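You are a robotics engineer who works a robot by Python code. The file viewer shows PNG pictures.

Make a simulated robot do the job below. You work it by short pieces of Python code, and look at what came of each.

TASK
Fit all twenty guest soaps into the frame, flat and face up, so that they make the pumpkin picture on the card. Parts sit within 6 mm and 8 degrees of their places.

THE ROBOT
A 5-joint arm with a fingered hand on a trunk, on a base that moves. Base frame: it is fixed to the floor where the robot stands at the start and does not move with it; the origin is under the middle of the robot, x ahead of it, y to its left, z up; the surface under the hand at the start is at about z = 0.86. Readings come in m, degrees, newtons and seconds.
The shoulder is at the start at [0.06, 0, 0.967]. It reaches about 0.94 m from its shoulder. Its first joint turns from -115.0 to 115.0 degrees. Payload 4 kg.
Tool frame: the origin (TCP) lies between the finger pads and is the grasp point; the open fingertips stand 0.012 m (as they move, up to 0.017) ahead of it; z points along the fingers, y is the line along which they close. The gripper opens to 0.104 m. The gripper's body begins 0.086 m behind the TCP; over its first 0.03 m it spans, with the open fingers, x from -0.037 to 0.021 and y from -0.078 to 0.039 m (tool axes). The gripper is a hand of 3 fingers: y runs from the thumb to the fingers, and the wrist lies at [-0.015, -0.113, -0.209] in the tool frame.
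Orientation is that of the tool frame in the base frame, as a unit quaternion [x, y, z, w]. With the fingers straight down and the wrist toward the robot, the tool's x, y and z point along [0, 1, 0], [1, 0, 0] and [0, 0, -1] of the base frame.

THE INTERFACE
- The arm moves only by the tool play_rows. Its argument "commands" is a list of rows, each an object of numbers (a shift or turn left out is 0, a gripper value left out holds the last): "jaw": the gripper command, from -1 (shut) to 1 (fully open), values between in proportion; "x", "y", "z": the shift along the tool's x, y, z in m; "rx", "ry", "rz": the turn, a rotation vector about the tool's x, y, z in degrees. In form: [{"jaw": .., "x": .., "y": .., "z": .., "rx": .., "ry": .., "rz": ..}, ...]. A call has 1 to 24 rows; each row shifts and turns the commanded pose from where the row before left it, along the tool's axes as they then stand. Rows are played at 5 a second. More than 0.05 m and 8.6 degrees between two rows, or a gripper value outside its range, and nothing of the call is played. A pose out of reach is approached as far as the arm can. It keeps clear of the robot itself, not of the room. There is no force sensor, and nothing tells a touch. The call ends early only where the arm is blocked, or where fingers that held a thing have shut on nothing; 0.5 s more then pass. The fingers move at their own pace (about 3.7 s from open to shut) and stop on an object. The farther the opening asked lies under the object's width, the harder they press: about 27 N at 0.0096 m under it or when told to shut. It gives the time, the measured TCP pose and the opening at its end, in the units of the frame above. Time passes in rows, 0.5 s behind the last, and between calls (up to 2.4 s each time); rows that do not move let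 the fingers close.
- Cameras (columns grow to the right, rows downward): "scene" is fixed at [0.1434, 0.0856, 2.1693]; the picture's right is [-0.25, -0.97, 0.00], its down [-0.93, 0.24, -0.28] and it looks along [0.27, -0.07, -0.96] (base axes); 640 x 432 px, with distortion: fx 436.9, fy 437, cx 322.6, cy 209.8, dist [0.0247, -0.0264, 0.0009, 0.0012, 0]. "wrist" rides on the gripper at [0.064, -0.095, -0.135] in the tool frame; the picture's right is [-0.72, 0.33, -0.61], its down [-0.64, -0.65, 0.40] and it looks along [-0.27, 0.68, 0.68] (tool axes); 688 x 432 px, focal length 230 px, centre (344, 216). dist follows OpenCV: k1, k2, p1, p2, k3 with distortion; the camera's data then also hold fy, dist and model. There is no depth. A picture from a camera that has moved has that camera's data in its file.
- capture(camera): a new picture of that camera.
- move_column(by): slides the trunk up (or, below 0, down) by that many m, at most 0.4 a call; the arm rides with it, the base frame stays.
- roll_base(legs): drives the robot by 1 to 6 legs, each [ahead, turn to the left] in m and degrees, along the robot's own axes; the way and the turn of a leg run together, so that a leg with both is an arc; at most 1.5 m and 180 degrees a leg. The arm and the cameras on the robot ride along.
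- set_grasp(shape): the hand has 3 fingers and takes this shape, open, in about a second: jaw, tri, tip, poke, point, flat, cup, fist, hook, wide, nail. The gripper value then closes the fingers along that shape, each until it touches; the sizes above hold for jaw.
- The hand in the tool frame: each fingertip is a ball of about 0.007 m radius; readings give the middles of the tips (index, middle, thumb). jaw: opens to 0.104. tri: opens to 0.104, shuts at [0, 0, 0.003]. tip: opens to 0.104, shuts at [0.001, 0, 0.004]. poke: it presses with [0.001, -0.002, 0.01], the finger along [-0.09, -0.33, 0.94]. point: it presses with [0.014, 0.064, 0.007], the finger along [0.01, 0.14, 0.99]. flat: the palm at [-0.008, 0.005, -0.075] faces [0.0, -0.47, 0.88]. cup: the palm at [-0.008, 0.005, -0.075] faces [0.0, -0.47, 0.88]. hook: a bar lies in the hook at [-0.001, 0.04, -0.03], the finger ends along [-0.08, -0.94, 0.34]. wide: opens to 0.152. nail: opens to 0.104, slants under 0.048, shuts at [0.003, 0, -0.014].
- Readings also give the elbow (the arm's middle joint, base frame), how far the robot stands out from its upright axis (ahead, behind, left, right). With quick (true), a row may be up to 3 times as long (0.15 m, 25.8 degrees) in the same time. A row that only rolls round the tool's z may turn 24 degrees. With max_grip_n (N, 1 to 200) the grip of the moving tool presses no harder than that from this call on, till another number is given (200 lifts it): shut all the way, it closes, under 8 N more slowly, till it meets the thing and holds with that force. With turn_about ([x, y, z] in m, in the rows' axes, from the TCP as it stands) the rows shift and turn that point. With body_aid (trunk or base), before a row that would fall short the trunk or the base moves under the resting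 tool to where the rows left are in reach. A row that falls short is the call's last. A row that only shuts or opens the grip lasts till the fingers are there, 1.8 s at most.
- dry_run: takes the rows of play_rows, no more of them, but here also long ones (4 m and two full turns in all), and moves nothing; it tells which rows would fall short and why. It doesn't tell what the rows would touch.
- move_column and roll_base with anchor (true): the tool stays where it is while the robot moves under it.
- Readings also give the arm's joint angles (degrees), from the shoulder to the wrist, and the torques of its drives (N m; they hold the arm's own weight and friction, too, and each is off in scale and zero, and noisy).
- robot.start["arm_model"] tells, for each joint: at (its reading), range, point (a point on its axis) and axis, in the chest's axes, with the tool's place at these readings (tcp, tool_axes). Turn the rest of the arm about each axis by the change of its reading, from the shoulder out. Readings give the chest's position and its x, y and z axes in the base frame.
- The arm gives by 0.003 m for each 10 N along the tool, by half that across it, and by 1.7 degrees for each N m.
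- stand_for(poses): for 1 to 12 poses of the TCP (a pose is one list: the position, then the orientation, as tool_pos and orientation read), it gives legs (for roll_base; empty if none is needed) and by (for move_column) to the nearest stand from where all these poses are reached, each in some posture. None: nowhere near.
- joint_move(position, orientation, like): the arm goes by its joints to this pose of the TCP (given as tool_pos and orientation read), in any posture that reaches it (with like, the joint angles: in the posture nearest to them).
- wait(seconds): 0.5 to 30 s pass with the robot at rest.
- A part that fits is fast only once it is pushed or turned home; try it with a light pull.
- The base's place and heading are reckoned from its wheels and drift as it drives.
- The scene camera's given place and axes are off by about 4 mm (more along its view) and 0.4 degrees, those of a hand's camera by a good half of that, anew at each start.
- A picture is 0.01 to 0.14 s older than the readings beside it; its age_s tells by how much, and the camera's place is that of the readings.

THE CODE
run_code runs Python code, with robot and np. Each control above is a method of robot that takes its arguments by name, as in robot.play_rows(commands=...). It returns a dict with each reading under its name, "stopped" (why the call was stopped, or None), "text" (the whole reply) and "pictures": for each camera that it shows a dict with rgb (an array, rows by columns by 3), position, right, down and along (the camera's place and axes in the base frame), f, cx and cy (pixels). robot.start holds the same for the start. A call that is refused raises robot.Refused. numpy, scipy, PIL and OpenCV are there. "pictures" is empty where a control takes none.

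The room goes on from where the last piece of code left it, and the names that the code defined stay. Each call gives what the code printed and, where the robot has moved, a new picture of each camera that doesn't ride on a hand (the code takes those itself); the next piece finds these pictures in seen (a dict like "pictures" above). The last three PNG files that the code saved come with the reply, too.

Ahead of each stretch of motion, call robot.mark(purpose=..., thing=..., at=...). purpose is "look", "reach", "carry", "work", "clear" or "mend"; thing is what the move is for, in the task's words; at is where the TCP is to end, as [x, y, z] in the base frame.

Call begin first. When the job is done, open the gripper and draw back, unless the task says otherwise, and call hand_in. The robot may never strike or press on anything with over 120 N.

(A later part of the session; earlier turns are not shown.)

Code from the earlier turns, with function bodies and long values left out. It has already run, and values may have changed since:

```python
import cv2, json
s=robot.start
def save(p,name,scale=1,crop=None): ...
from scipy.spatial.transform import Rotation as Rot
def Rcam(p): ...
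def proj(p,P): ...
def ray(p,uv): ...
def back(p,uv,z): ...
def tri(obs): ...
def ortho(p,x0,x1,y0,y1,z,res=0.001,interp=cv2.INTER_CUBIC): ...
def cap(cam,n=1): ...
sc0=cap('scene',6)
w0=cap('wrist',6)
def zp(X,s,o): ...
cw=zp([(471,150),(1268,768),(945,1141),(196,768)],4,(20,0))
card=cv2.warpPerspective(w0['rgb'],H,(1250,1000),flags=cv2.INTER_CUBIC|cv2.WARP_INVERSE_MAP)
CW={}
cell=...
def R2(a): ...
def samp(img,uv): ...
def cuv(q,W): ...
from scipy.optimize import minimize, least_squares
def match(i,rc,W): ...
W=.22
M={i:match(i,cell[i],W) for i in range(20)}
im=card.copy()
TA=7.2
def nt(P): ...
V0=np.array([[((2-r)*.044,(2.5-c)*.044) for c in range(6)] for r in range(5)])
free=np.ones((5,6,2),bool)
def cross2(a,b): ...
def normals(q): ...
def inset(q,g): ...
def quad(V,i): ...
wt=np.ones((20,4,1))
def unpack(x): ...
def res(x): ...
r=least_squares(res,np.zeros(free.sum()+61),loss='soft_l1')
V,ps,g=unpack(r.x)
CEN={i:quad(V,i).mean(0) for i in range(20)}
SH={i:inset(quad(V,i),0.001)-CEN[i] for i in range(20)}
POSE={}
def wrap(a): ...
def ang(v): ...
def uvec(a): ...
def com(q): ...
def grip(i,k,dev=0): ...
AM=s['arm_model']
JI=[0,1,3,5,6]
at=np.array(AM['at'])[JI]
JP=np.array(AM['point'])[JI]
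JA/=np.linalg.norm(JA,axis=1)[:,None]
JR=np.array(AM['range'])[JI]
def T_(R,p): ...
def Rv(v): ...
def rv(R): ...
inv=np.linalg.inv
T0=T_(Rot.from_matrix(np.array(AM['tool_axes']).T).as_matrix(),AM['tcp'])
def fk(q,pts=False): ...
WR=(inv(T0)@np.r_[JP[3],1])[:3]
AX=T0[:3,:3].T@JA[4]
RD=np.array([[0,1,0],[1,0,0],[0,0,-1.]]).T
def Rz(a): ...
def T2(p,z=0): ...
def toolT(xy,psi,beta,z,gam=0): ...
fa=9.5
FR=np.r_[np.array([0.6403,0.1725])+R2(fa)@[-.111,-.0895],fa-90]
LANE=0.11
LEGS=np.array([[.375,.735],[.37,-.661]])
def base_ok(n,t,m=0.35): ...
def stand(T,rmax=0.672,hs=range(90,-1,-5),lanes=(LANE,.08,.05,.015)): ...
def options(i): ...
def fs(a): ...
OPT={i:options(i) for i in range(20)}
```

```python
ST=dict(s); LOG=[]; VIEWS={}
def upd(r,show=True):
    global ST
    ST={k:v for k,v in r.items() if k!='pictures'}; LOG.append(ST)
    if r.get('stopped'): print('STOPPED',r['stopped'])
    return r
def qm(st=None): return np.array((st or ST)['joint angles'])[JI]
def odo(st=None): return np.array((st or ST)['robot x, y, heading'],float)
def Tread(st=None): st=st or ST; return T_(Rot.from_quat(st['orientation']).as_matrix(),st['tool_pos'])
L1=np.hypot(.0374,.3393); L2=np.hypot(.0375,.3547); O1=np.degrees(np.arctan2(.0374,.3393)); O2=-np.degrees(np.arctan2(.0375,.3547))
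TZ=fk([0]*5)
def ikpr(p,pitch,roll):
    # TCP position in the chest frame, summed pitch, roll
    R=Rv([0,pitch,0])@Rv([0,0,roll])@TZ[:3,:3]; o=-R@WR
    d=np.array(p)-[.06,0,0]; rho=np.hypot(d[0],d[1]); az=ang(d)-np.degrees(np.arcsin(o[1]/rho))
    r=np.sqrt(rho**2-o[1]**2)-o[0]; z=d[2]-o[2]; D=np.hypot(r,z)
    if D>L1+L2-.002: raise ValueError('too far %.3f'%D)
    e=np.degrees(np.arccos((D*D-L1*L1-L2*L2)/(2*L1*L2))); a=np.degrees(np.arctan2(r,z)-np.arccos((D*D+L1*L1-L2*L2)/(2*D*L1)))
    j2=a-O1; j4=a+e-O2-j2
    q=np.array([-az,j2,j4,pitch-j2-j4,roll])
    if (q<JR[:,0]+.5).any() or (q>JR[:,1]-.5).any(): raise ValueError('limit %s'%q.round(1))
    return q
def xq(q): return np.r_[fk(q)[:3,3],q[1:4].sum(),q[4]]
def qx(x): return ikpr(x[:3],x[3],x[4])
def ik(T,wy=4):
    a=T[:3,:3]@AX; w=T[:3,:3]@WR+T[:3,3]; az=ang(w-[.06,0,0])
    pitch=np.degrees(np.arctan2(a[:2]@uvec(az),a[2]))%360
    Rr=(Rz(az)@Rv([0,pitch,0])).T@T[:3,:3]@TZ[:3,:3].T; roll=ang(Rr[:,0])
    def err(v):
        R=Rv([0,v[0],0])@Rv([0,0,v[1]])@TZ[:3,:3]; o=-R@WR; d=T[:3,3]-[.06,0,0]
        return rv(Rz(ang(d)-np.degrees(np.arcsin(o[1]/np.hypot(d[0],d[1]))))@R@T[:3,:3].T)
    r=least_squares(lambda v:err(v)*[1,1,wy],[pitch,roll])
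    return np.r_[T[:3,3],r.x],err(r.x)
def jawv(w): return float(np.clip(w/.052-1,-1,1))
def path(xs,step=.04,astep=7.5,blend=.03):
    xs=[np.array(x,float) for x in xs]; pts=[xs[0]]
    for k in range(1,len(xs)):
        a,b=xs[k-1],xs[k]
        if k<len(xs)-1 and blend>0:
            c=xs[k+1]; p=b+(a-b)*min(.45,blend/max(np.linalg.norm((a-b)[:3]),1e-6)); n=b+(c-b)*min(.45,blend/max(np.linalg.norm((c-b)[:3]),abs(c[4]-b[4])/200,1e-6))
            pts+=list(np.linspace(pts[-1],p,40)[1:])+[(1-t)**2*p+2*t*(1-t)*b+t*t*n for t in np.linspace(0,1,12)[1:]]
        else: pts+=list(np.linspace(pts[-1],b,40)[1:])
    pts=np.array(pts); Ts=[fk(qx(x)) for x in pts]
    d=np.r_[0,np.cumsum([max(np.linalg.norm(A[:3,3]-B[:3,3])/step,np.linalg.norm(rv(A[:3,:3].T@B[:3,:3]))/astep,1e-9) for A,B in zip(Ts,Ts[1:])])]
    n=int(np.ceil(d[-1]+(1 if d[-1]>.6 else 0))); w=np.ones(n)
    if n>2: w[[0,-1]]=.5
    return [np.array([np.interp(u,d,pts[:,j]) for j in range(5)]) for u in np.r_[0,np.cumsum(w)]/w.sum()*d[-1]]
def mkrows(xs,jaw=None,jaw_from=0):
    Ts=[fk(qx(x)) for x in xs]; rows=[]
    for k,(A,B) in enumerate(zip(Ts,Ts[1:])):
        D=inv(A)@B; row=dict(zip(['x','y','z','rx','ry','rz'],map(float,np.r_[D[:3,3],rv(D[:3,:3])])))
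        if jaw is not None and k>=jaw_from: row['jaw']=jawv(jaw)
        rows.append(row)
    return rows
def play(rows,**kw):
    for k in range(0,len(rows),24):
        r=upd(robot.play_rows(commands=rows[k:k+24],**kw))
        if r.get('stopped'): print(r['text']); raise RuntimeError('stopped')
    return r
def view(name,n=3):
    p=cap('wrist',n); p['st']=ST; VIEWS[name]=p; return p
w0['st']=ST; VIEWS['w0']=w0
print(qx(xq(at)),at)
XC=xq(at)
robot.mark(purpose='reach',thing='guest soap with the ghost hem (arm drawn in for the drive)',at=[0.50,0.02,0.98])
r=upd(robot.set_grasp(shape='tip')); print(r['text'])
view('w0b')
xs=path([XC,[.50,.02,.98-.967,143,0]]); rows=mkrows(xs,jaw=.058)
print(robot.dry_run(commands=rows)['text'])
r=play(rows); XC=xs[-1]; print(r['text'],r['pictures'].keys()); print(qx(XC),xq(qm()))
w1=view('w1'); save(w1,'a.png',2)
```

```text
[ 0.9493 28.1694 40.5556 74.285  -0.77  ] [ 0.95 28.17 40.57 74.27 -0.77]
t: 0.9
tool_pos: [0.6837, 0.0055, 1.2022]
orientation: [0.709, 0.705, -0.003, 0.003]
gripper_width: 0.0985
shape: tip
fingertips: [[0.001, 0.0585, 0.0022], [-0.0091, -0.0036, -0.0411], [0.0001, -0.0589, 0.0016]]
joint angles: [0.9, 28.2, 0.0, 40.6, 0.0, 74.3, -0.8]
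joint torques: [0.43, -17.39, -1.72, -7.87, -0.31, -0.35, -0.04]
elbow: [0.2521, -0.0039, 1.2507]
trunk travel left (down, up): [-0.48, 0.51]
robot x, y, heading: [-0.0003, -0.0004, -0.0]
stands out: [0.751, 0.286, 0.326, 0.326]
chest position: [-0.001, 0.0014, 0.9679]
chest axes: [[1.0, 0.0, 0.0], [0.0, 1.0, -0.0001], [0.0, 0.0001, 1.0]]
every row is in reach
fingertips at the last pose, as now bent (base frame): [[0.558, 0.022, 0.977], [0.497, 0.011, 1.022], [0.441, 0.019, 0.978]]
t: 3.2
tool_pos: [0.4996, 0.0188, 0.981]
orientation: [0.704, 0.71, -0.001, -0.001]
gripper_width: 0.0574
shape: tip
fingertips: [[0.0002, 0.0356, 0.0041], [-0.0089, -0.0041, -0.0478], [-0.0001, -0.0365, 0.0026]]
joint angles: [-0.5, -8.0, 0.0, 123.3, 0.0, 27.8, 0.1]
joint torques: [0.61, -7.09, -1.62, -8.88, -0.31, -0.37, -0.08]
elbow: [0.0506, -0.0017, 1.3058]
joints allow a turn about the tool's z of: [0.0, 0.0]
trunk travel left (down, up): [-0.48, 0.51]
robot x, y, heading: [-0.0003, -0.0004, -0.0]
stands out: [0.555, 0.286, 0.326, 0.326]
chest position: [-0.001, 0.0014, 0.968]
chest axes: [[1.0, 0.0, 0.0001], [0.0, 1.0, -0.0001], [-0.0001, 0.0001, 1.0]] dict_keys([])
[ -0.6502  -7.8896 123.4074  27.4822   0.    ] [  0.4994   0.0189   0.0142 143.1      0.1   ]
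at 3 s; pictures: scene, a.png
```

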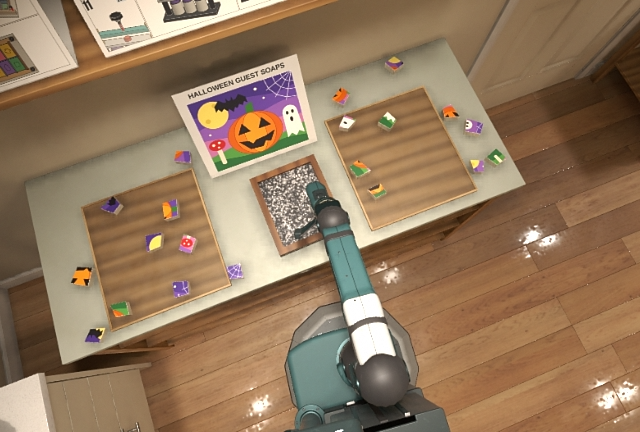

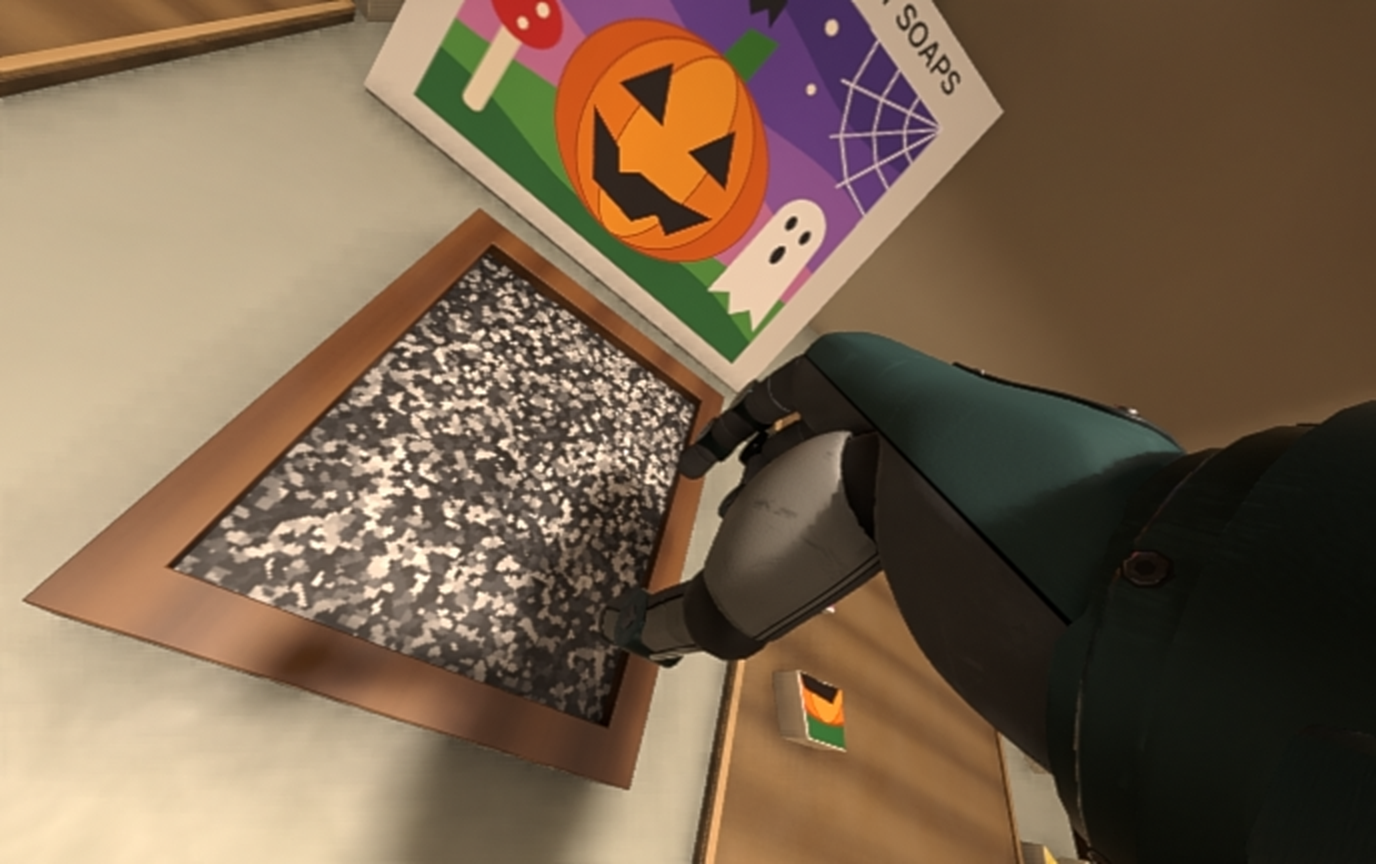

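```python
sc1=cap('scene',6)
robot.mark(purpose='reach',thing='guest soap with the ghost hem (trunk up for the far reaches)',at=[0.50,0.02,1.08])
r=upd(robot.move_column(by=0.1)); print(r['text'])
w2=view('w2'); save(w2,'a.png',2)
for k,p in VIEWS.items():
    E=inv(Tread(p['st']))@T_(Rcam(p).T,p['position']); print(k,E[:3,3],rv(E[:3,:3]),p['position'])
save(w1,'b.png',4,(0,90,440,410))
```

```text
t: 5.0
tool_pos: [0.4995, 0.0195, 1.0812]
orientation: [0.704, 0.71, -0.002, -0.002]
gripper_width: 0.0574
shape: tip
fingertips: [[0.0002, 0.0356, 0.0041], [-0.0089, -0.0041, -0.0478], [-0.0001, -0.0365, 0.0026]]
joint angles: [-0.5, -7.9, 0.0, 123.2, 0.0, 27.9, 0.1]
joint torques: [0.55, -8.02, -1.57, -8.58, -0.28, -0.3, -0.08]
elbow: [0.048, -0.0005, 1.41]
trunk travel left (down, up): [-0.58, 0.41]
robot x, y, heading: [-0.0003, -0.0004, -0.0]
stands out: [0.555, 0.286, 0.326, 0.326]
chest position: [-0.0003, -0.0004, 1.0678]
chest axes: [[1.0, 0.0, 0.0001], [0.0, 1.0, -0.0001], [-0.0001, 0.0001, 1.0]]
w0 [ 0.0645 -0.0949 -0.1371] [-38.7571  47.7657 134.4486] [0.5892 0.0717 1.3387]
w0b [ 0.0644 -0.0949 -0.1371] [-38.7681  47.7681 134.4467] [0.5892 0.0716 1.3387]
w1 [ 0.0662 -0.0948 -0.1356] [-38.9174  48.0373 134.355 ] [0.4046 0.0842 1.1169]
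w2 [ 0.0652 -0.0947 -0.134 ] [-38.8411  48.0774 134.4495] [0.405  0.0839 1.2157]
at 5 s; pictures: scene, a.png, b.png
```

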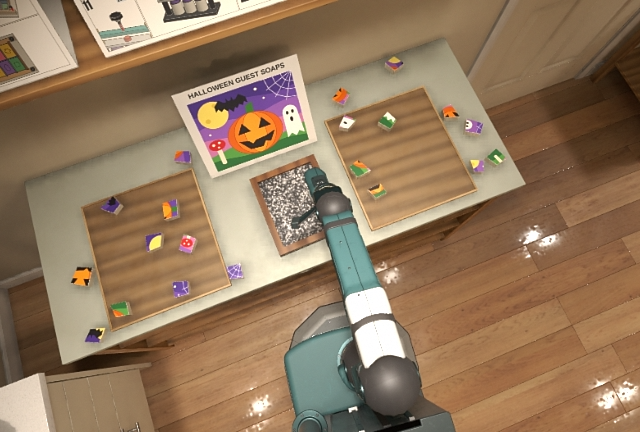

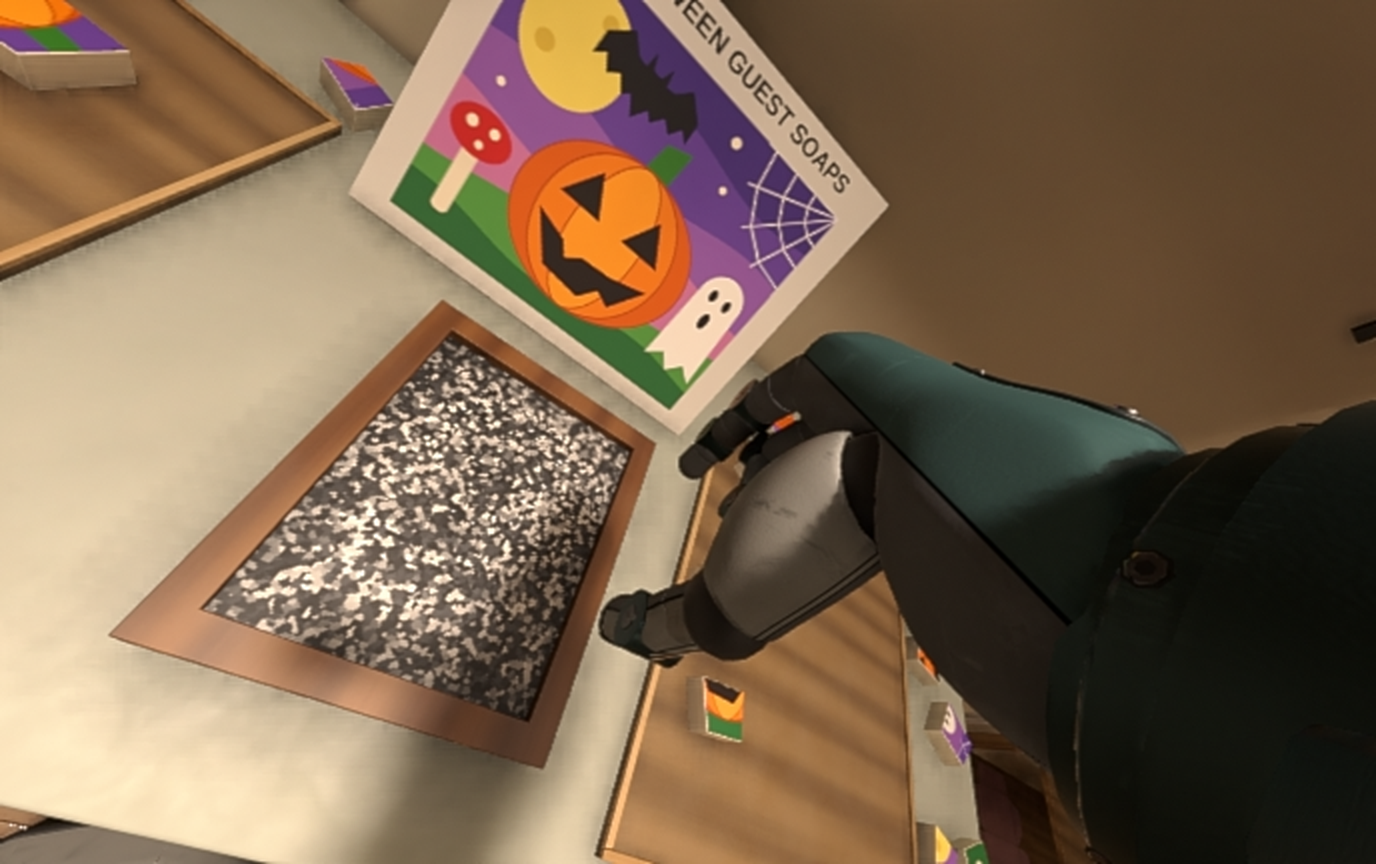

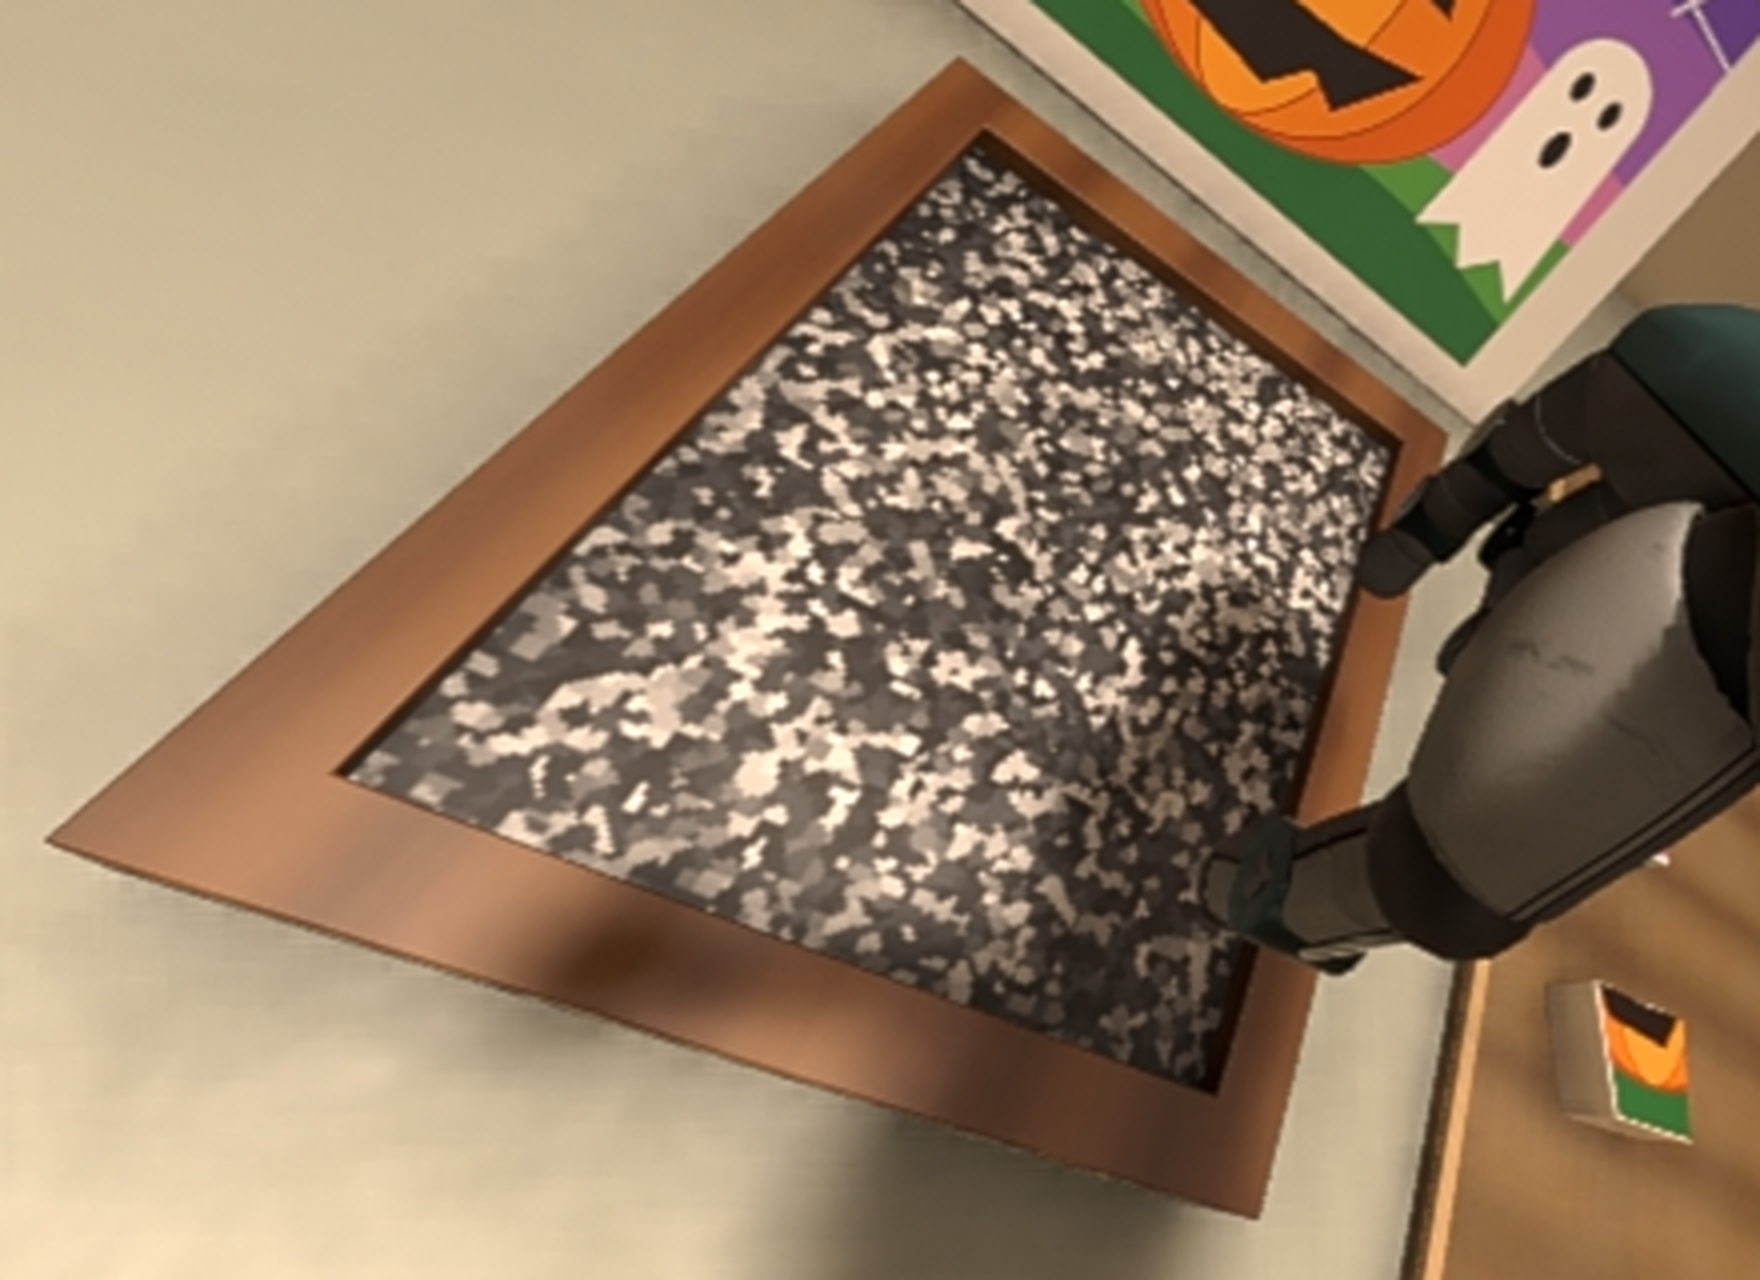

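```python
from scipy.ndimage import map_coordinates
def Trep(p): return T_(Rcam(p).T,p['position'])
def withT(p,T):
    q=dict(p); q['position']=T[:3,3].copy(); q['right'],q['down'],q['along']=T[:3,:3].T.copy(); q['T']=T
    if 'dist' not in p: q['cx'],q['cy']=343.5,215.5
    return q
def xf(T,P): return np.asarray(P)@T[:3,:3].T+T[:3,3]
def pw(T,P):
    c=(np.asarray(P)-T[:3,3])@T[:3,:3]; return c[...,:2]/np.maximum(c[...,2:],1e-3)*230.4+[343.5,215.5]
def dT(T,x): return T_(Rv(x[3:6])@T[:3,:3],T[:3,3]+np.array(x[:3])/1000)
def z3(q,z): q=np.asarray(q); return np.concatenate([q,np.full(q.shape[:-1]+(1,),z)],-1)
obs={'w0':{0:zp((371,62),4,(0,240)),1:zp((957,295),4,(0,240)),4:zp((385,141),4,(0,240)),5:zp((890,326),4,(0,240)),8:cw[0],9:cw[1],10:cw[2],11:cw[3]},
'w1':dict(list(enumerate(zp([(960,57),(1447,435),(1259,1220),(45,840),(984,127),(1402,441),(1217,1096),(330,771)],4,(0,90))))+list(zip((9,10,11),zp([(941,129),(733,363),(414,93)],2,(0,0))))),
'w2':dict(list(enumerate(zp([(443,299),(656,443),(543,769),(108,635),(453,331),(633,449),(529,721),(201,608)],2,(0,0))))+list(zip((9,10,11),zp([(837,220),(671,409),(390,200)],2,(0,0)))))}
SG=np.array([(-1,1),(1,1),(1,-1),(-1,-1.)])
TL,TR_,BL=np.array([.825,.297,1.097]),np.array([.869,-.0017,1.0893]),np.array([.7075,.2839,.8843])
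ex=(TL-BL)/np.linalg.norm(TL-BL); ey=TL-TR_; ey-=ex*(ey@ex); ey/=np.linalg.norm(ey); TC0=T_(np.c_[ex,ey,np.cross(ex,ey)],(TR_+BL)/2)
names=['w0','w1','w2']
def unp(x):
    m=dict(T={n:dT(Trep(VIEWS[n]),x[6*k:6*k+6]) for k,n in enumerate(names)}); y=x[18:]
    m['FR']=FR+y[:3]*[.001,.001,1]; m['zt']=.88+y[3]/1000; m['hi']=np.array([.0895,.111])+y[4:6]/1000; m['ho']=m['hi']+.02+y[6]/1000
    m['TC']=dT(TC0,y[7:13]); m['cw']=.3+y[13]/1000; m['zf']=m['zt']-.01+y[14]/1000
    return m
def mpts(m): return np.r_[xf(T2(m['FR'],m['zt']),z3(np.r_[SG*m['ho'],SG*m['hi']],0)),xf(m['TC'],z3(np.array([(.4,.5),(.4,-.5),(-.4,-.5),(-.4,.5)])*m['cw'],0))]
def prior(x):
    d=x[:18].reshape(3,6); return np.r_[(d[:,:3]/.7).ravel(),((d[:,3:]-d[:,3:].mean(0))/.15).ravel(),d[:,3:].mean(0)/.3]
def res(x):
    m=unp(x); P=mpts(m)
    return np.r_[np.concatenate([(pw(m['T'][n],P[k])-uv)/.5 for n in names for k,uv in obs[n].items()]),prior(x),x[32]]
r=least_squares(res,np.zeros(33)); xb=r.x; m=unp(xb); print(r.fun.std(),xb[:18].reshape(3,6),{k:v for k,v in m.items() if k!='T'})
def portho(p,T,TP,hx,hy,res):
    X,Y=np.meshgrid(hx-res*np.arange(int(2*hx/res)+1),hy-res*np.arange(int(2*hy/res)+1),indexing='ij')
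    uv=pw(T,xf(TP,np.stack([X,Y,0*X],-1))).astype(np.float32)
    return cv2.remap(p['rgb'],uv[...,0],uv[...,1],cv2.INTER_CUBIC),uv
HM=np.zeros((432,688),np.uint8)
cv2.fillPoly(HM,[np.int32(np.array([(668,462),(730,385),(820,322),(1376,380),(1376,864),(1030,864),(860,620),(740,672),(660,680),(590,635),(590,595),(690,560),(700,495)])/2)],1)
def inside(uv,mask,b=4):
    ok=(uv[...,0]>b)&(uv[...,0]<687-b)&(uv[...,1]>b)&(uv[...,1]<431-b)
    return ok&(mask[np.clip(np.round(uv[...,1]),0,431).astype(int),np.clip(np.round(uv[...,0]),0,687).astype(int)]==0)
def patches(ref,refok,p,T,TP,hx,hy,res,mask,hp=16,sr=10,stride=24,thr=.75,extra=None):
    im,uv=portho(p,T,TP,hx,hy,res); ok=inside(uv,mask)&refok
    if extra is not None: ok&=extra
    A=cv2.GaussianBlur(ref,(0,0),1.).astype(np.float32); B=cv2.GaussianBlur(im,(0,0),1.).astype(np.float32); o=[]
    gx=cv2.Sobel(A,-1,1,0)/8; gy=cv2.Sobel(A,-1,0,1)/8
    for i in range(hp+sr,A.shape[0]-hp-sr,stride):
        for j in range(hp+sr,A.shape[1]-hp-sr,stride):
            sl=np.s_[i-hp:i+hp+1,j-hp:j+hp+1]
            if not ok[sl].all(): continue
            a,b=gx[sl],gy[sl]; ev=np.linalg.eigvalsh([[(a*a).mean(),(a*b).mean()],[(a*b).mean(),(b*b).mean()]])
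            if ev[0]<3 or ev[0]<.2*ev[1]: continue
            c=cv2.matchTemplate(B[i-hp-sr:i+hp+sr+1,j-hp-sr:j+hp+sr+1],A[sl],cv2.TM_CCOEFF_NORMED)
            u,v=np.unravel_index(c.argmax(),c.shape)
            if c[u,v]<thr or min(u,v)==0 or max(u,v)==2*sr: continue
            du=.5*(c[u-1,v]-c[u+1,v])/(c[u-1,v]-2*c[u,v]+c[u+1,v]); dv=.5*(c[u,v-1]-c[u,v+1])/(c[u,v-1]-2*c[u,v]+c[u,v+1])
            o.append((hx-i*res,hy-j*res,hx-(i+u+du-sr)*res,hy-(j+v+dv-sr)*res))
    o=np.array(o).reshape(-1,4)
    return xf(TP,z3(o[:,:2],0)),pw(T,xf(TP,z3(o[:,2:],0)))
def edgepts(p,T,A,B,mask,sr=2.5,sp=4,trim=.06,thr=4,sign=0):
    n=int(np.clip(np.linalg.norm(np.diff(np.clip(pw(T,[A,B]),-300,900),axis=0))/sp,6,80)); t=np.linspace(trim,1-trim,n)[:,None]; P=A+(B-A)*t
    uv=pw(T,P); e=pw(T,P+(B-A)*1e-3)-uv; e/=np.linalg.norm(e,axis=1)[:,None]; nn=np.c_[-e[:,1],e[:,0]]
    ok=inside(uv+nn*sr,mask,2)&inside(uv-nn*sr,mask,2)&(((P-T[:3,3])@T[:3,2])>.03); uv,e,nn,t=uv[ok],e[ok],nn[ok],t[ok]
    if not len(uv): return np.zeros((0,5))
    ss=np.arange(-sr-.75,sr+.76,.25); img=p['rgb'].astype(np.float32)
    pr=0
    for a in (-1.5,-.75,0,.75,1.5):
        g=(uv[:,None]+nn[:,None]*ss[None,:,None]+a*e[:,None]).astype(np.float32); pr=pr+cv2.remap(img,g[...,0],g[...,1],cv2.INTER_CUBIC)/5
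    df=pr[:,4:]-pr[:,:-4]; g=np.linalg.norm(df,axis=2); s2=ss[2:-2]; o=[]
    for k in range(len(uv)):
        gg=g[k]; pk=[j for j in range(1,len(gg)-1) if gg[j]>=gg[j-1] and gg[j]>gg[j+1] and gg[j]>max(thr,.35*gg.max())]
        if not pk: continue
        j=max(pk,key=lambda j:gg[j]*np.exp(-(s2[j]/sr)**2))
        d=s2[j]+.125*(gg[j-1]-gg[j+1])/(gg[j-1]-2*gg[j]+gg[j+1]); o.append(np.r_[t[k],uv[k]+nn[k]*d,nn[k]])
    return np.array(o).reshape(-1,5)
def eres(T,A,B,E): return ((pw(T,A+(B-A)*E[:,:1])-E[:,1:3])*E[:,3:5]).sum(1)
def hit(T,uv,TP):
    d=np.c_[(np.reshape(uv,(-1,2))-[343.5,215.5])/230.4,np.ones(np.size(uv)//2)]@T[:3,:3].T; n=TP[:3,2]
    return T[:3,3]+d*(((TP[:3,3]-T[:3,3])@n)/(d@n))[:,None]
for it in range(3):
    m=unp(xb); P=mpts(m); co=[]
    for pl,rn,TP,hx,hy,rs in (('f','w2',T2(m['FR'],m['zf']),.088,.106,.0005),('c','w0',m['TC'],.135,.165,.0007)):
        ref,uv=portho(VIEWS[rn],m['T'][rn],TP,hx,hy,rs)
        for n in names:
            if n==rn: continue
            X,u=patches(ref,inside(uv,HM),VIEWS[n],m['T'][n],TP,hx,hy,rs,HM); co.append((pl,rn,pw(m['T'][rn],X),n,u))
    ed=[(n,b+k,b+(k+1)%4,edgepts(VIEWS[n],m['T'][n],P[b+k],P[b+(k+1)%4],HM,sr=1.5)) for n in names for b in (0,4) for k in range(4) if not(b==4 and k==3 and n!='w1')]
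    def res2(x,parts=False):
        m=unp(x); P=mpts(m); PL={'f':T2(m['FR'],m['zf']),'c':m['TC']}
        o=[(pw(m['T'][n],hit(m['T'][rn],ur,PL[pl]))-u).ravel() for pl,rn,ur,n,u in co]+[eres(m['T'][n],P[a],P[b],E) for n,a,b,E in ed]
        return o if parts else np.r_[np.concatenate(o)/.3,prior(x)]
    xb=least_squares(res2,xb,loss='soft_l1').x
m=unp(xb); print(xb[:18].reshape(3,6),{k:v for k,v in m.items() if k!='T'})
print([(len(a),round(a.mean(),2),round(a.std(),2)) for a in res2(xb,True) if len(a)])
```

```text
0.5197215947727509 [[ 0.1972 -0.0673 -0.2878 -0.0472 -0.0668  0.0236]
 [ 0.01   -0.1563  0.0203 -0.0311 -0.1933 -0.0141]
 [-0.2072  0.2236  0.2674 -0.0676 -0.1733  0.086 ]] {'FR': array([  0.5458,   0.0684, -81.0546]), 'zt': np.float64(0.8921927891765985), 'hi': array([0.088, 0.11 ]), 'ho': array([0.1074, 0.1295]), 'TC': array([[ 0.4947, -0.1316, -0.859 ,  0.7897],
       [ 0.0635,  0.9913, -0.1153,  0.1423],
       [ 0.8667,  0.0025,  0.4987,  0.9866],
       [ 0.    ,  0.    ,  0.    ,  1.    ]]), 'cw': np.float64(0.30321198605628386), 'zf': np.float64(0.8821927891765985)}
[[ 0.41   -0.0263 -0.8077 -0.0482 -0.0226  0.0044]
 [-0.4128 -0.3929  0.0189  0.073   0.2619 -0.0136]
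 [ 0.0018  0.434   0.7449 -0.0726  0.2021  0.0122]] {'FR': array([  0.545 ,   0.0683, -81.1271]), 'zt': np.float64(0.8882766503081206), 'hi': array([0.0892, 0.1112]), 'ho': array([0.109, 0.131]), 'TC': array([[ 0.4486,  0.2458, -0.8593,  0.8264],
       [-0.6316,  0.7674, -0.1102,  0.1196],
       [ 0.6323,  0.5921,  0.4995,  1.0364],
       [ 0.    ,  0.    ,  0.    ,  1.    ]]), 'cw': np.float64(0.30321198575593666), 'zf': np.float64(0.8775870055642343)}
[(262, np.float64(0.01), np.float64(0.09)), (396, np.float64(-0.03), np.float64(0.08)), (138, np.float64(0.01), np.float64(0.1)), (210, np.float64(0.0), np.float64(0.06)), (38, np.float64(0.06), np.float64(0.45)), (42, np.float64(0.06), np.float64(0.22)), (32, np.float64(0.03), np.float64(0.05)), (33, np.float64(-0.03), np.float64(0.59)), (38, np.float64(-0.23), np.float64(0.63)), (38, np.float64(0.06), np.float64(0.04)), (9, np.float64(0.2), np.float64(0.12)), (79, np.float64(-0.27), np.float64(0.64)), (75, np.float64(0.06), np.float64(0.06)), (32, np.float64(-0.1), np.float64(0.05)), (22, np.float64(0.03), np.float64(0.12)), (58, np.float64(0.04), np.float64(0.51)), (57, np.float64(0.0), np.float64(0.07)), (32, np.float64(0.04), np.float64(0.05)), (36, np.float64(-0.12), np.float64(0.09)), (57, np.float64(0.24), np.float64(0.25)), (59, np.float64(-0.09), np.float64(0.06)), (27, np.float64(-0.07), np.float64(0.05)), (36, np.float64(-0.05), np.float64(0.04)), (43, np.float64(-0.03), np.float64(0.41))]
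at 5 s; pictures: none, as the robot has not moved
```

```python
rr=res2(xb,True)[4:]
for (n,a,b,E),e in zip(ed,rr):
    if len(e) and e.std()>.2: print(n,a,b,e[::3].round(1))
ims=[]
for n in names:
    im,_=portho(VIEWS[n],m['T'][n],T2(m['FR']+[0,0,90],m['zt']),.14,.12,.0004); im=im.copy()
    for h in (m['hi'],m['ho']):
        for q in SG*h[::-1]: cv2.drawMarker(im,(int(round((.12-q[1])/.0004)),int(round((.14-q[0])/.0004))),(0,255,255),0,24,1)
    ims.append(im)
save(np.hstack(ims),'a.png')
```

```text
w0 0 1 [ 0.4 -0.1 -0.5 -0.1 -0.1  0.9 -0.2 -0.2 -0.3  0.7 -0.1  0.8  0.4]
w0 1 2 [-0.   0.  -0.  -0.1  0.1  0.4  0.3  0.5  0.1  0.2  0.   0.3 -0.2  0.8]
w0 4 5 [ 0.2  0.4  0.2  0.3  0.6  0.6  0.5  0.4  0.4 -0.7  0.6]
w0 5 6 [-1.3  0.2  0.1 -1.1  0.1  0.2 -1.3  0.1  0.   0.2  0.1  0.1  0.1]
w1 2 3 [ 0.2  0.7  0.2 -0.2 -0.1 -0.  -0.1  0.1  0.2  0.1 -1.  -1.  -0.9 -0.7 -0.8  0.7  1.2  0.6 -0.   0.4 -0.9 -0.8 -0.7 -0.9 -0.8 -0.6 -0.6]
w1 6 7 [ 0.1  0.2  0.4  0.5 -0.4  0.4  0.1  0.7 -0.7  0.6  0.6 -0.4 -0.3 -0.2  0.8 -0.3  0.9 -0.4  0.8  0.7]
w2 2 3 [-0.  -0.2  0.   0.3  0.5 -0.1  0.3  0.2  0.3  0.4  0.4  0.3  0.3  0.3  0.4  0.4  0.4  0.4  0.6]
w2 6 7 [-0.1  0.1  0.1  0.1 -0.1 -0.9 -0.8  0.   0.2  0.2  0.1 -0.7  0.6  0.4  0.3]
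at 5 s; pictures: a.png
```

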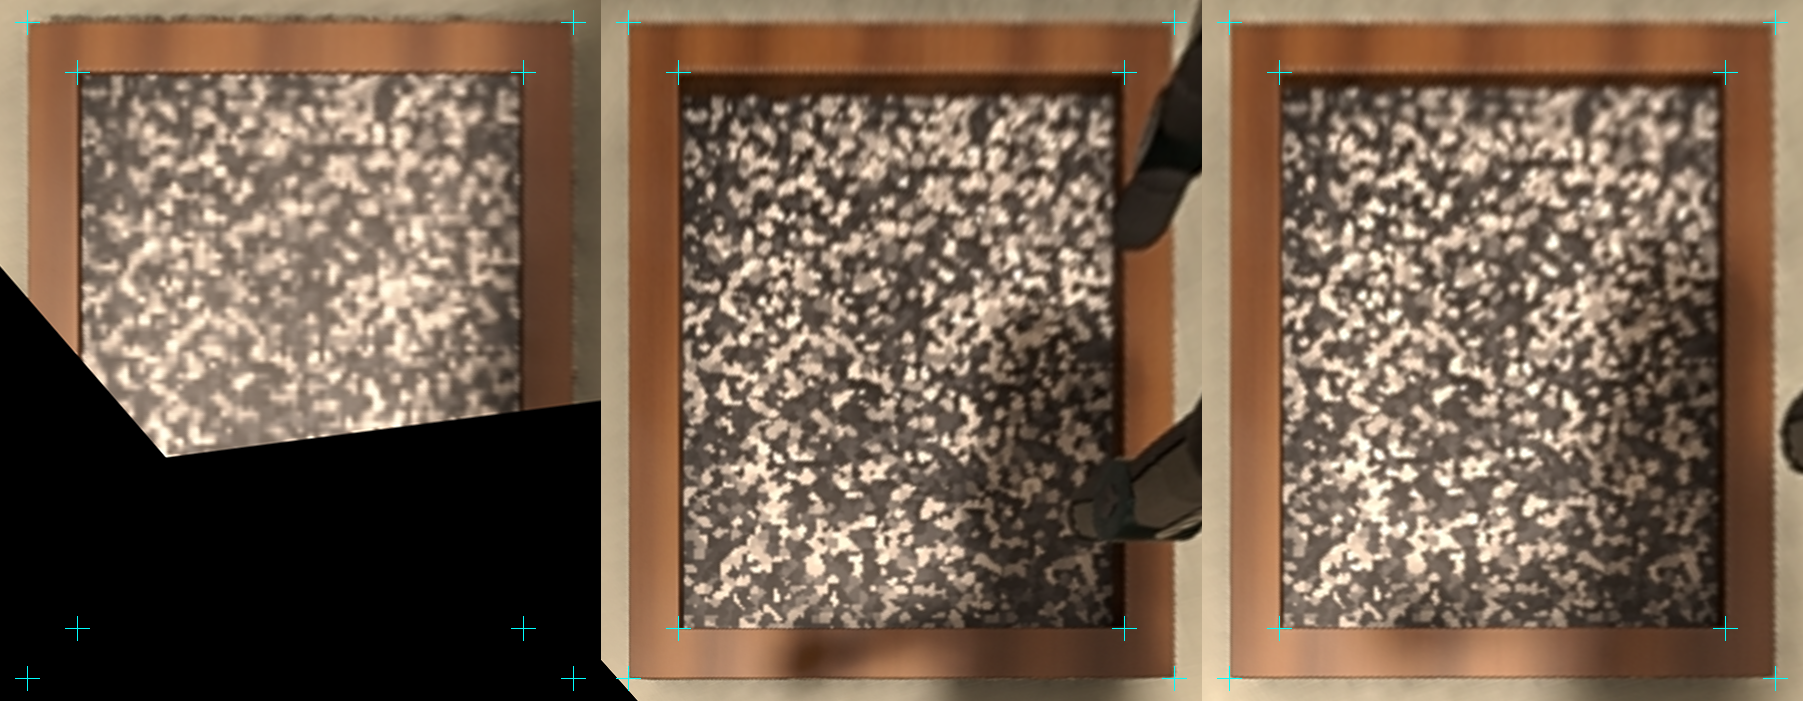

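```python
xb[25:32]=least_squares(res,np.zeros(33)).x[25:32]
bad={('w0',0),('w0',1),('w0',4),('w0',5),('w1',2),('w1',6),('w2',6),('w2',2),('w0',7),('w2',7)}
def mp2(m): return np.r_[mpts(m),xf(T2(m['FR'],m['zf']),z3(SG*m['hi'],0))]
for it in range(4):
    m=unp(xb); P=mp2(m); co=[]
    for pl,rn,TP,hx,hy,rs in (('f','w2',T2(m['FR'],m['zf']),.088,.106,.0005),('c','w0',m['TC'],.135,.165,.0007)):
        ref,uv=portho(VIEWS[rn],m['T'][rn],TP,hx,hy,rs)
        for n in names:
            if n==rn: continue
            X,u=patches(ref,inside(uv,HM),VIEWS[n],m['T'][n],TP,hx,hy,rs,HM); co.append((pl,rn,pw(m['T'][rn],X),n,u))
    ed=[(n,b+k,b+(k+1)%4,edgepts(VIEWS[n],m['T'][n],P[b+k],P[b+(k+1)%4],HM,sr=3 if (b>=8 and it==0) else 1.5)) for n in names for b in (0,4,8,12) for k in range(4) if (n,b+k) not in bad and (b<12 or (k==0 and n!='w0'))]
    def res2(x,parts=False):
        m=unp(x); P=mp2(m); PL={'f':T2(m['FR'],m['zf']),'c':m['TC']}
        o=[(pw(m['T'][n],hit(m['T'][rn],ur,PL[pl]))-u).ravel() for pl,rn,ur,n,u in co]+[eres(m['T'][n],P[a],P[b],E)*(1 if a<8 else .3) for n,a,b,E in ed]
        return o if parts else np.r_[np.concatenate(o)/.3,prior(x)]
    xb=least_squares(res2,xb,loss='soft_l1').x
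m=unp(xb); print(xb[:18].reshape(3,6),{k:v for k,v in m.items() if k!='T'})
print([(e[0],e[1],len(a),float(round(a.mean(),2)),float(round(a.std(),2))) for e,a in zip(co+ed,res2(xb,True)) if len(a)])
for n in names:
    st=VIEWS[n]['st']; Tf=T_(np.eye(3),[0,0,.967+(.1 if n=='w2' else 0)])@fk(qm(st))
    for nm,Tt in(('read',Tread(st)),('fk',Tf)):
        E=inv(Tt)@m['T'][n]; print(n,nm,E[:3,3],rv(E[:3,:3]))
def crop(p,c,h,s):
    x0,y0=int(c[0])-h,int(c[1])-h
    A=np.array([[s,0,(.5-x0)*s-.5],[0,s,(.5-y0)*s-.5]]); return cv2.warpAffine(p['rgb'],A,(2*h*s,2*h*s),flags=cv2.INTER_CUBIC),(lambda uv:np.asarray(uv)*s+A[:,2])
EC=T_(Rv([-38.84,47.96,134.42]),[.0648,-.0948,-.1353])
ims=[]
for n in ('w0b','w2'):
    for f in (0,2):
        c=np.array(VIEWS[n]['st']['fingertips'][f]); uv=pw(EC,c); im,g=crop(VIEWS[n],uv,22,10); im=np.uint8(255*(im/255)**.6)
        d=c-EC[:3,3]; d/=np.linalg.norm(d); a=np.cross(d,[0,0,1]); a/=np.linalg.norm(a); b=np.cross(d,a); th=np.linspace(0,6.283,40)[:,None]
        cv2.polylines(im,[np.int32(g(pw(EC,c+.007*(a*np.cos(th)+b*np.sin(th)))))],True,(0,255,255),1); ims.append(im)
save(np.hstack(ims),'a.png')
save(np.hstack([crop(w1,(405,355),30,10)[0],crop(w2,(358,354),30,10)[0],crop(w2,(180,46),30,10)[0]]),'b.png')
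```

```text
[[ 0.0186  0.0173 -0.1453 -0.0109 -0.0797 -0.011 ]
 [ 0.045  -0.127  -0.1465  0.1106 -0.0688 -0.0453]
 [-0.0638  0.109   0.3128  0.0245 -0.0903  0.023 ]] {'FR': array([    46.6868,      4.8841, -23726.5922]), 'zt': np.float64(51.50709119358663), 'hi': array([120.186 , -77.6589]), 'ho': array([-243.8002, -441.6452]), 'TC': array([[ 0.4942, -0.1257, -0.8602,  0.7903],
       [ 0.0604,  0.9921, -0.1103,  0.1433],
       [ 0.8673,  0.0025,  0.4979,  0.9847],
       [ 0.    ,  0.    ,  0.    ,  1.    ]]), 'cw': np.float64(0.30464095826456383), 'zf': np.float64(188.90240061850386)}
[('c', 'w0', 144, 0.0, 0.1), ('c', 'w0', 204, -0.0, 0.07), ('w0', 8, 62, -0.02, 0.07), ('w0', 9, 30, 0.04, 0.08), ('w0', 10, 52, -0.01, 0.01), ('w0', 11, 42, 0.03, 0.03), ('w1', 8, 22, -0.08, 0.08), ('w1', 9, 39, 0.04, 0.07), ('w1', 10, 52, -0.02, 0.02), ('w1', 11, 13, -0.0, 0.02), ('w2', 8, 40, -0.01, 0.08), ('w2', 9, 31, 0.02, 0.06), ('w2', 10, 43, -0.04, 0.02), ('w2', 11, 30, 0.0, 0.03)]
w0 read [ 0.0645 -0.0949 -0.1369] [-38.8084  47.857  134.4322]
w0 fk [ 0.0654 -0.0948 -0.1369] [-38.9023  47.9617 134.4646]
w1 read [ 0.0661 -0.0948 -0.1355] [-38.8486  48.1641 134.4341]
w1 fk [ 0.066  -0.0945 -0.1353] [-38.86    48.062  134.3672]
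w2 read [ 0.0653 -0.0948 -0.1343] [-38.839   48.2023 134.4168]
w2 fk [ 0.0659 -0.0947 -0.1346] [-38.8239  48.0244 134.3671]
at 5 s; pictures: a.png, b.png
```

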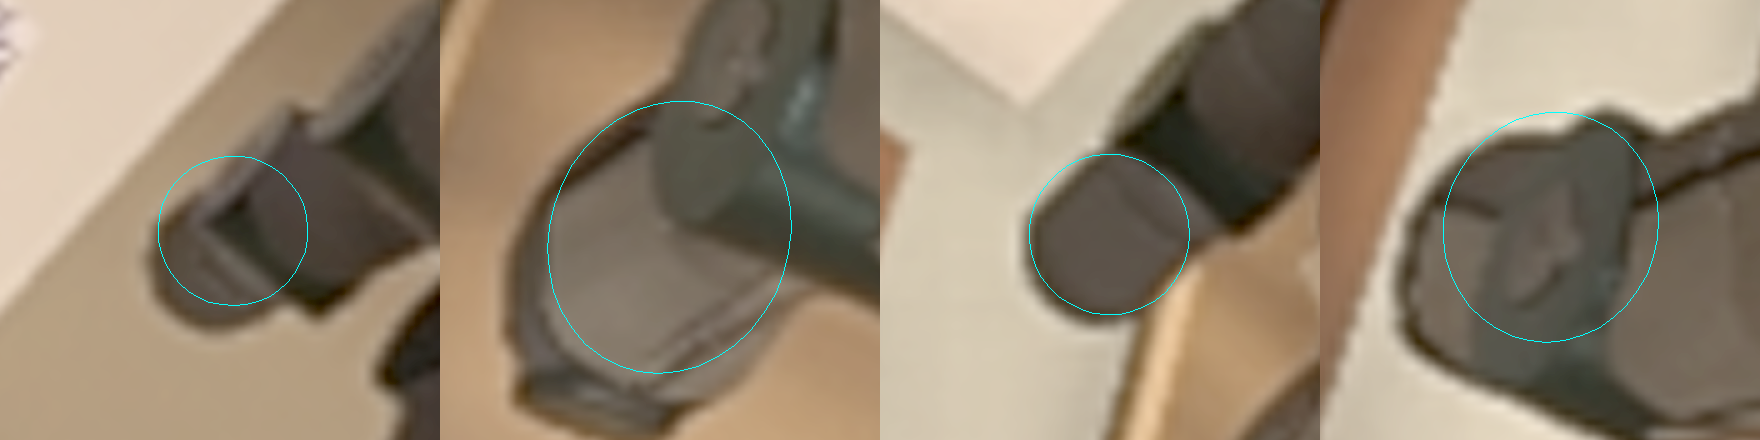

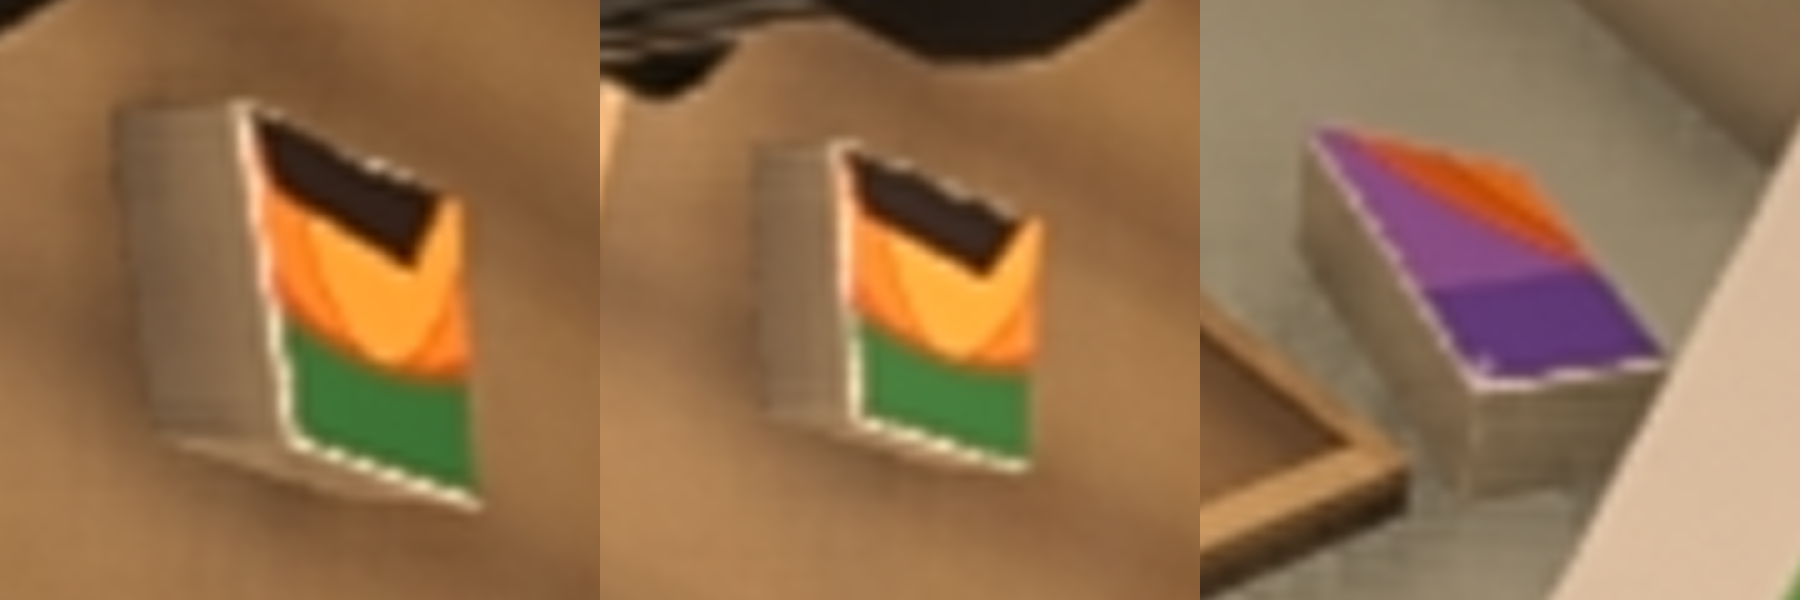

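```python
xb=least_squares(res,np.zeros(33)).x; print(xb[18:])
for it in range(4):
    m=unp(xb); P=mp2(m); co=[]
    for pl,rn,TP,hx,hy,rs in (('f','w2',T2(m['FR'],m['zf']),.088,.106,.0005),('c','w0',m['TC'],.135,.165,.0007)):
        ref,uv=portho(VIEWS[rn],m['T'][rn],TP,hx,hy,rs)
        for n in names:
            if n==rn: continue
            X,u=patches(ref,inside(uv,HM),VIEWS[n],m['T'][n],TP,hx,hy,rs,HM); co.append((pl,rn,pw(m['T'][rn],X),n,u))
    ed=[(n,b+k,b+(k+1)%4,edgepts(VIEWS[n],m['T'][n],P[b+k],P[b+(k+1)%4],HM,sr=3 if (b>=8 and it==0) else 1.5)) for n in names for b in (0,4,8,12) for k in range(4) if (n,b+k) not in bad and (b<12 or (k==0 and n!='w0'))]
    def res2(x,parts=False):
        m=unp(x); P=mp2(m); PL={'f':T2(m['FR'],m['zf']),'c':m['TC']}
        o=[(pw(m['T'][n],hit(m['T'][rn],ur,PL[pl]))-u).ravel() for pl,rn,ur,n,u in co]+[eres(m['T'][n],P[a],P[b],E)*(1 if a<8 else .3) for n,a,b,E in ed]
        return o if parts else np.r_[np.concatenate(o)/.3,prior(x),x[18:]/100]
    xb=least_squares(res2,xb,loss='soft_l1',bounds=(-40,40)).x; print(xb[18:])
m=unp(xb); print(xb[:18].reshape(3,6),{k:v for k,v in m.items() if k!='T'})
print([(e[0],e[1],len(a),float(round(a.mean(),2)),float(round(a.std(),2))) for e,a in zip(co+ed,res2(xb,True)) if len(a)])
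```

```text
[ 0.2418  2.4609 -0.5546 12.1928 -1.5427 -0.9683 -0.53    1.4864  1.1846 -0.2349 -1.1687  0.7156 -0.9501  3.212   0.    ]
[ 22.1383   5.865   -0.5947   8.8713  -0.5319 -23.1022  -0.1836   2.1779   1.9694  -4.3796  -1.2285   0.8065  -1.2986   5.6101  -0.0242]
[ 8.7813  3.7987 -0.6051  8.6892 -0.4729 -9.6405 -0.1599  2.28    2.0089 -4.6147 -1.2159  0.8375 -1.2781  5.7714  0.0489]
[-32.4887  -2.716   -0.5999   8.7629  -0.4696  32.447   -0.1673   2.4918   2.0277  -4.3985  -1.2246   0.7987  -1.2828   5.8117  -0.0234]
[-26.3068  -1.7664  -0.5983   9.0313  -0.506   26.3246  -0.2012   2.5593   1.9854  -4.1076  -1.2198   0.7676  -1.2896   5.7241  -0.1057]
[[ 0.2599  0.0201 -0.5727 -0.0802 -0.0134 -0.0125]
 [-0.2364 -0.2661 -0.0904  0.0265  0.1534 -0.0559]
 [-0.0186  0.2418  0.821  -0.071   0.1382  0.0025]] {'FR': array([  0.5193,   0.0641, -81.0983]), 'zt': np.float64(0.8890312549119508), 'hi': array([0.089 , 0.1373]), 'ho': array([0.1088, 0.1571]), 'TC': array([[ 0.4958, -0.1257, -0.8593,  0.7908],
       [ 0.0613,  0.9921, -0.1098,  0.1431],
       [ 0.8663,  0.0017,  0.4996,  0.9827],
       [ 0.    ,  0.    ,  0.    ,  1.    ]]), 'cw': np.float64(0.30572405377405143), 'zf': np.float64(0.8789255259968409)}
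[('f', 'w2', 190, -0.02, 0.08), ('f', 'w2', 364, 0.01, 0.05), ('c', 'w0', 148, -0.0, 0.09), ('c', 'w0', 204, 0.0, 0.07), ('w0', 3, 25, 0.09, 0.06), ('w0', 8, 62, -0.02, 0.07), ('w0', 9, 30, 0.04, 0.08), ('w0', 10, 52, -0.03, 0.01), ('w0', 11, 42, 0.03, 0.03), ('w1', 0, 38, 0.1, 0.04), ('w1', 1, 21, -0.06, 0.3), ('w1', 3, 67, -0.0, 0.03), ('w1', 4, 32, -0.07, 0.04), ('w1', 5, 35, 0.05, 0.3), ('w1', 7, 66, -0.01, 0.13), ('w1', 8, 23, -0.09, 0.09), ('w1', 9, 39, 0.04, 0.08), ('w1', 10, 52, -0.03, 0.02), ('w1', 11, 13, 0.0, 0.02), ('w1', 12, 32, 0.07, 0.16), ('w2', 0, 32, 0.01, 0.05), ('w2', 1, 53, -0.07, 0.35), ('w2', 3, 67, -0.04, 0.08), ('w2', 4, 27, -0.11, 0.05), ('w2', 5, 52, 0.06, 0.33), ('w2', 8, 40, -0.01, 0.08), ('w2', 9, 31, 0.03, 0.07), ('w2', 10, 43, -0.03, 0.02), ('w2', 11, 30, 0.01, 0.02), ('w2', 12, 26, 0.08, 0.12)]
at 5 s; pictures: none, as the robot has not moved
```

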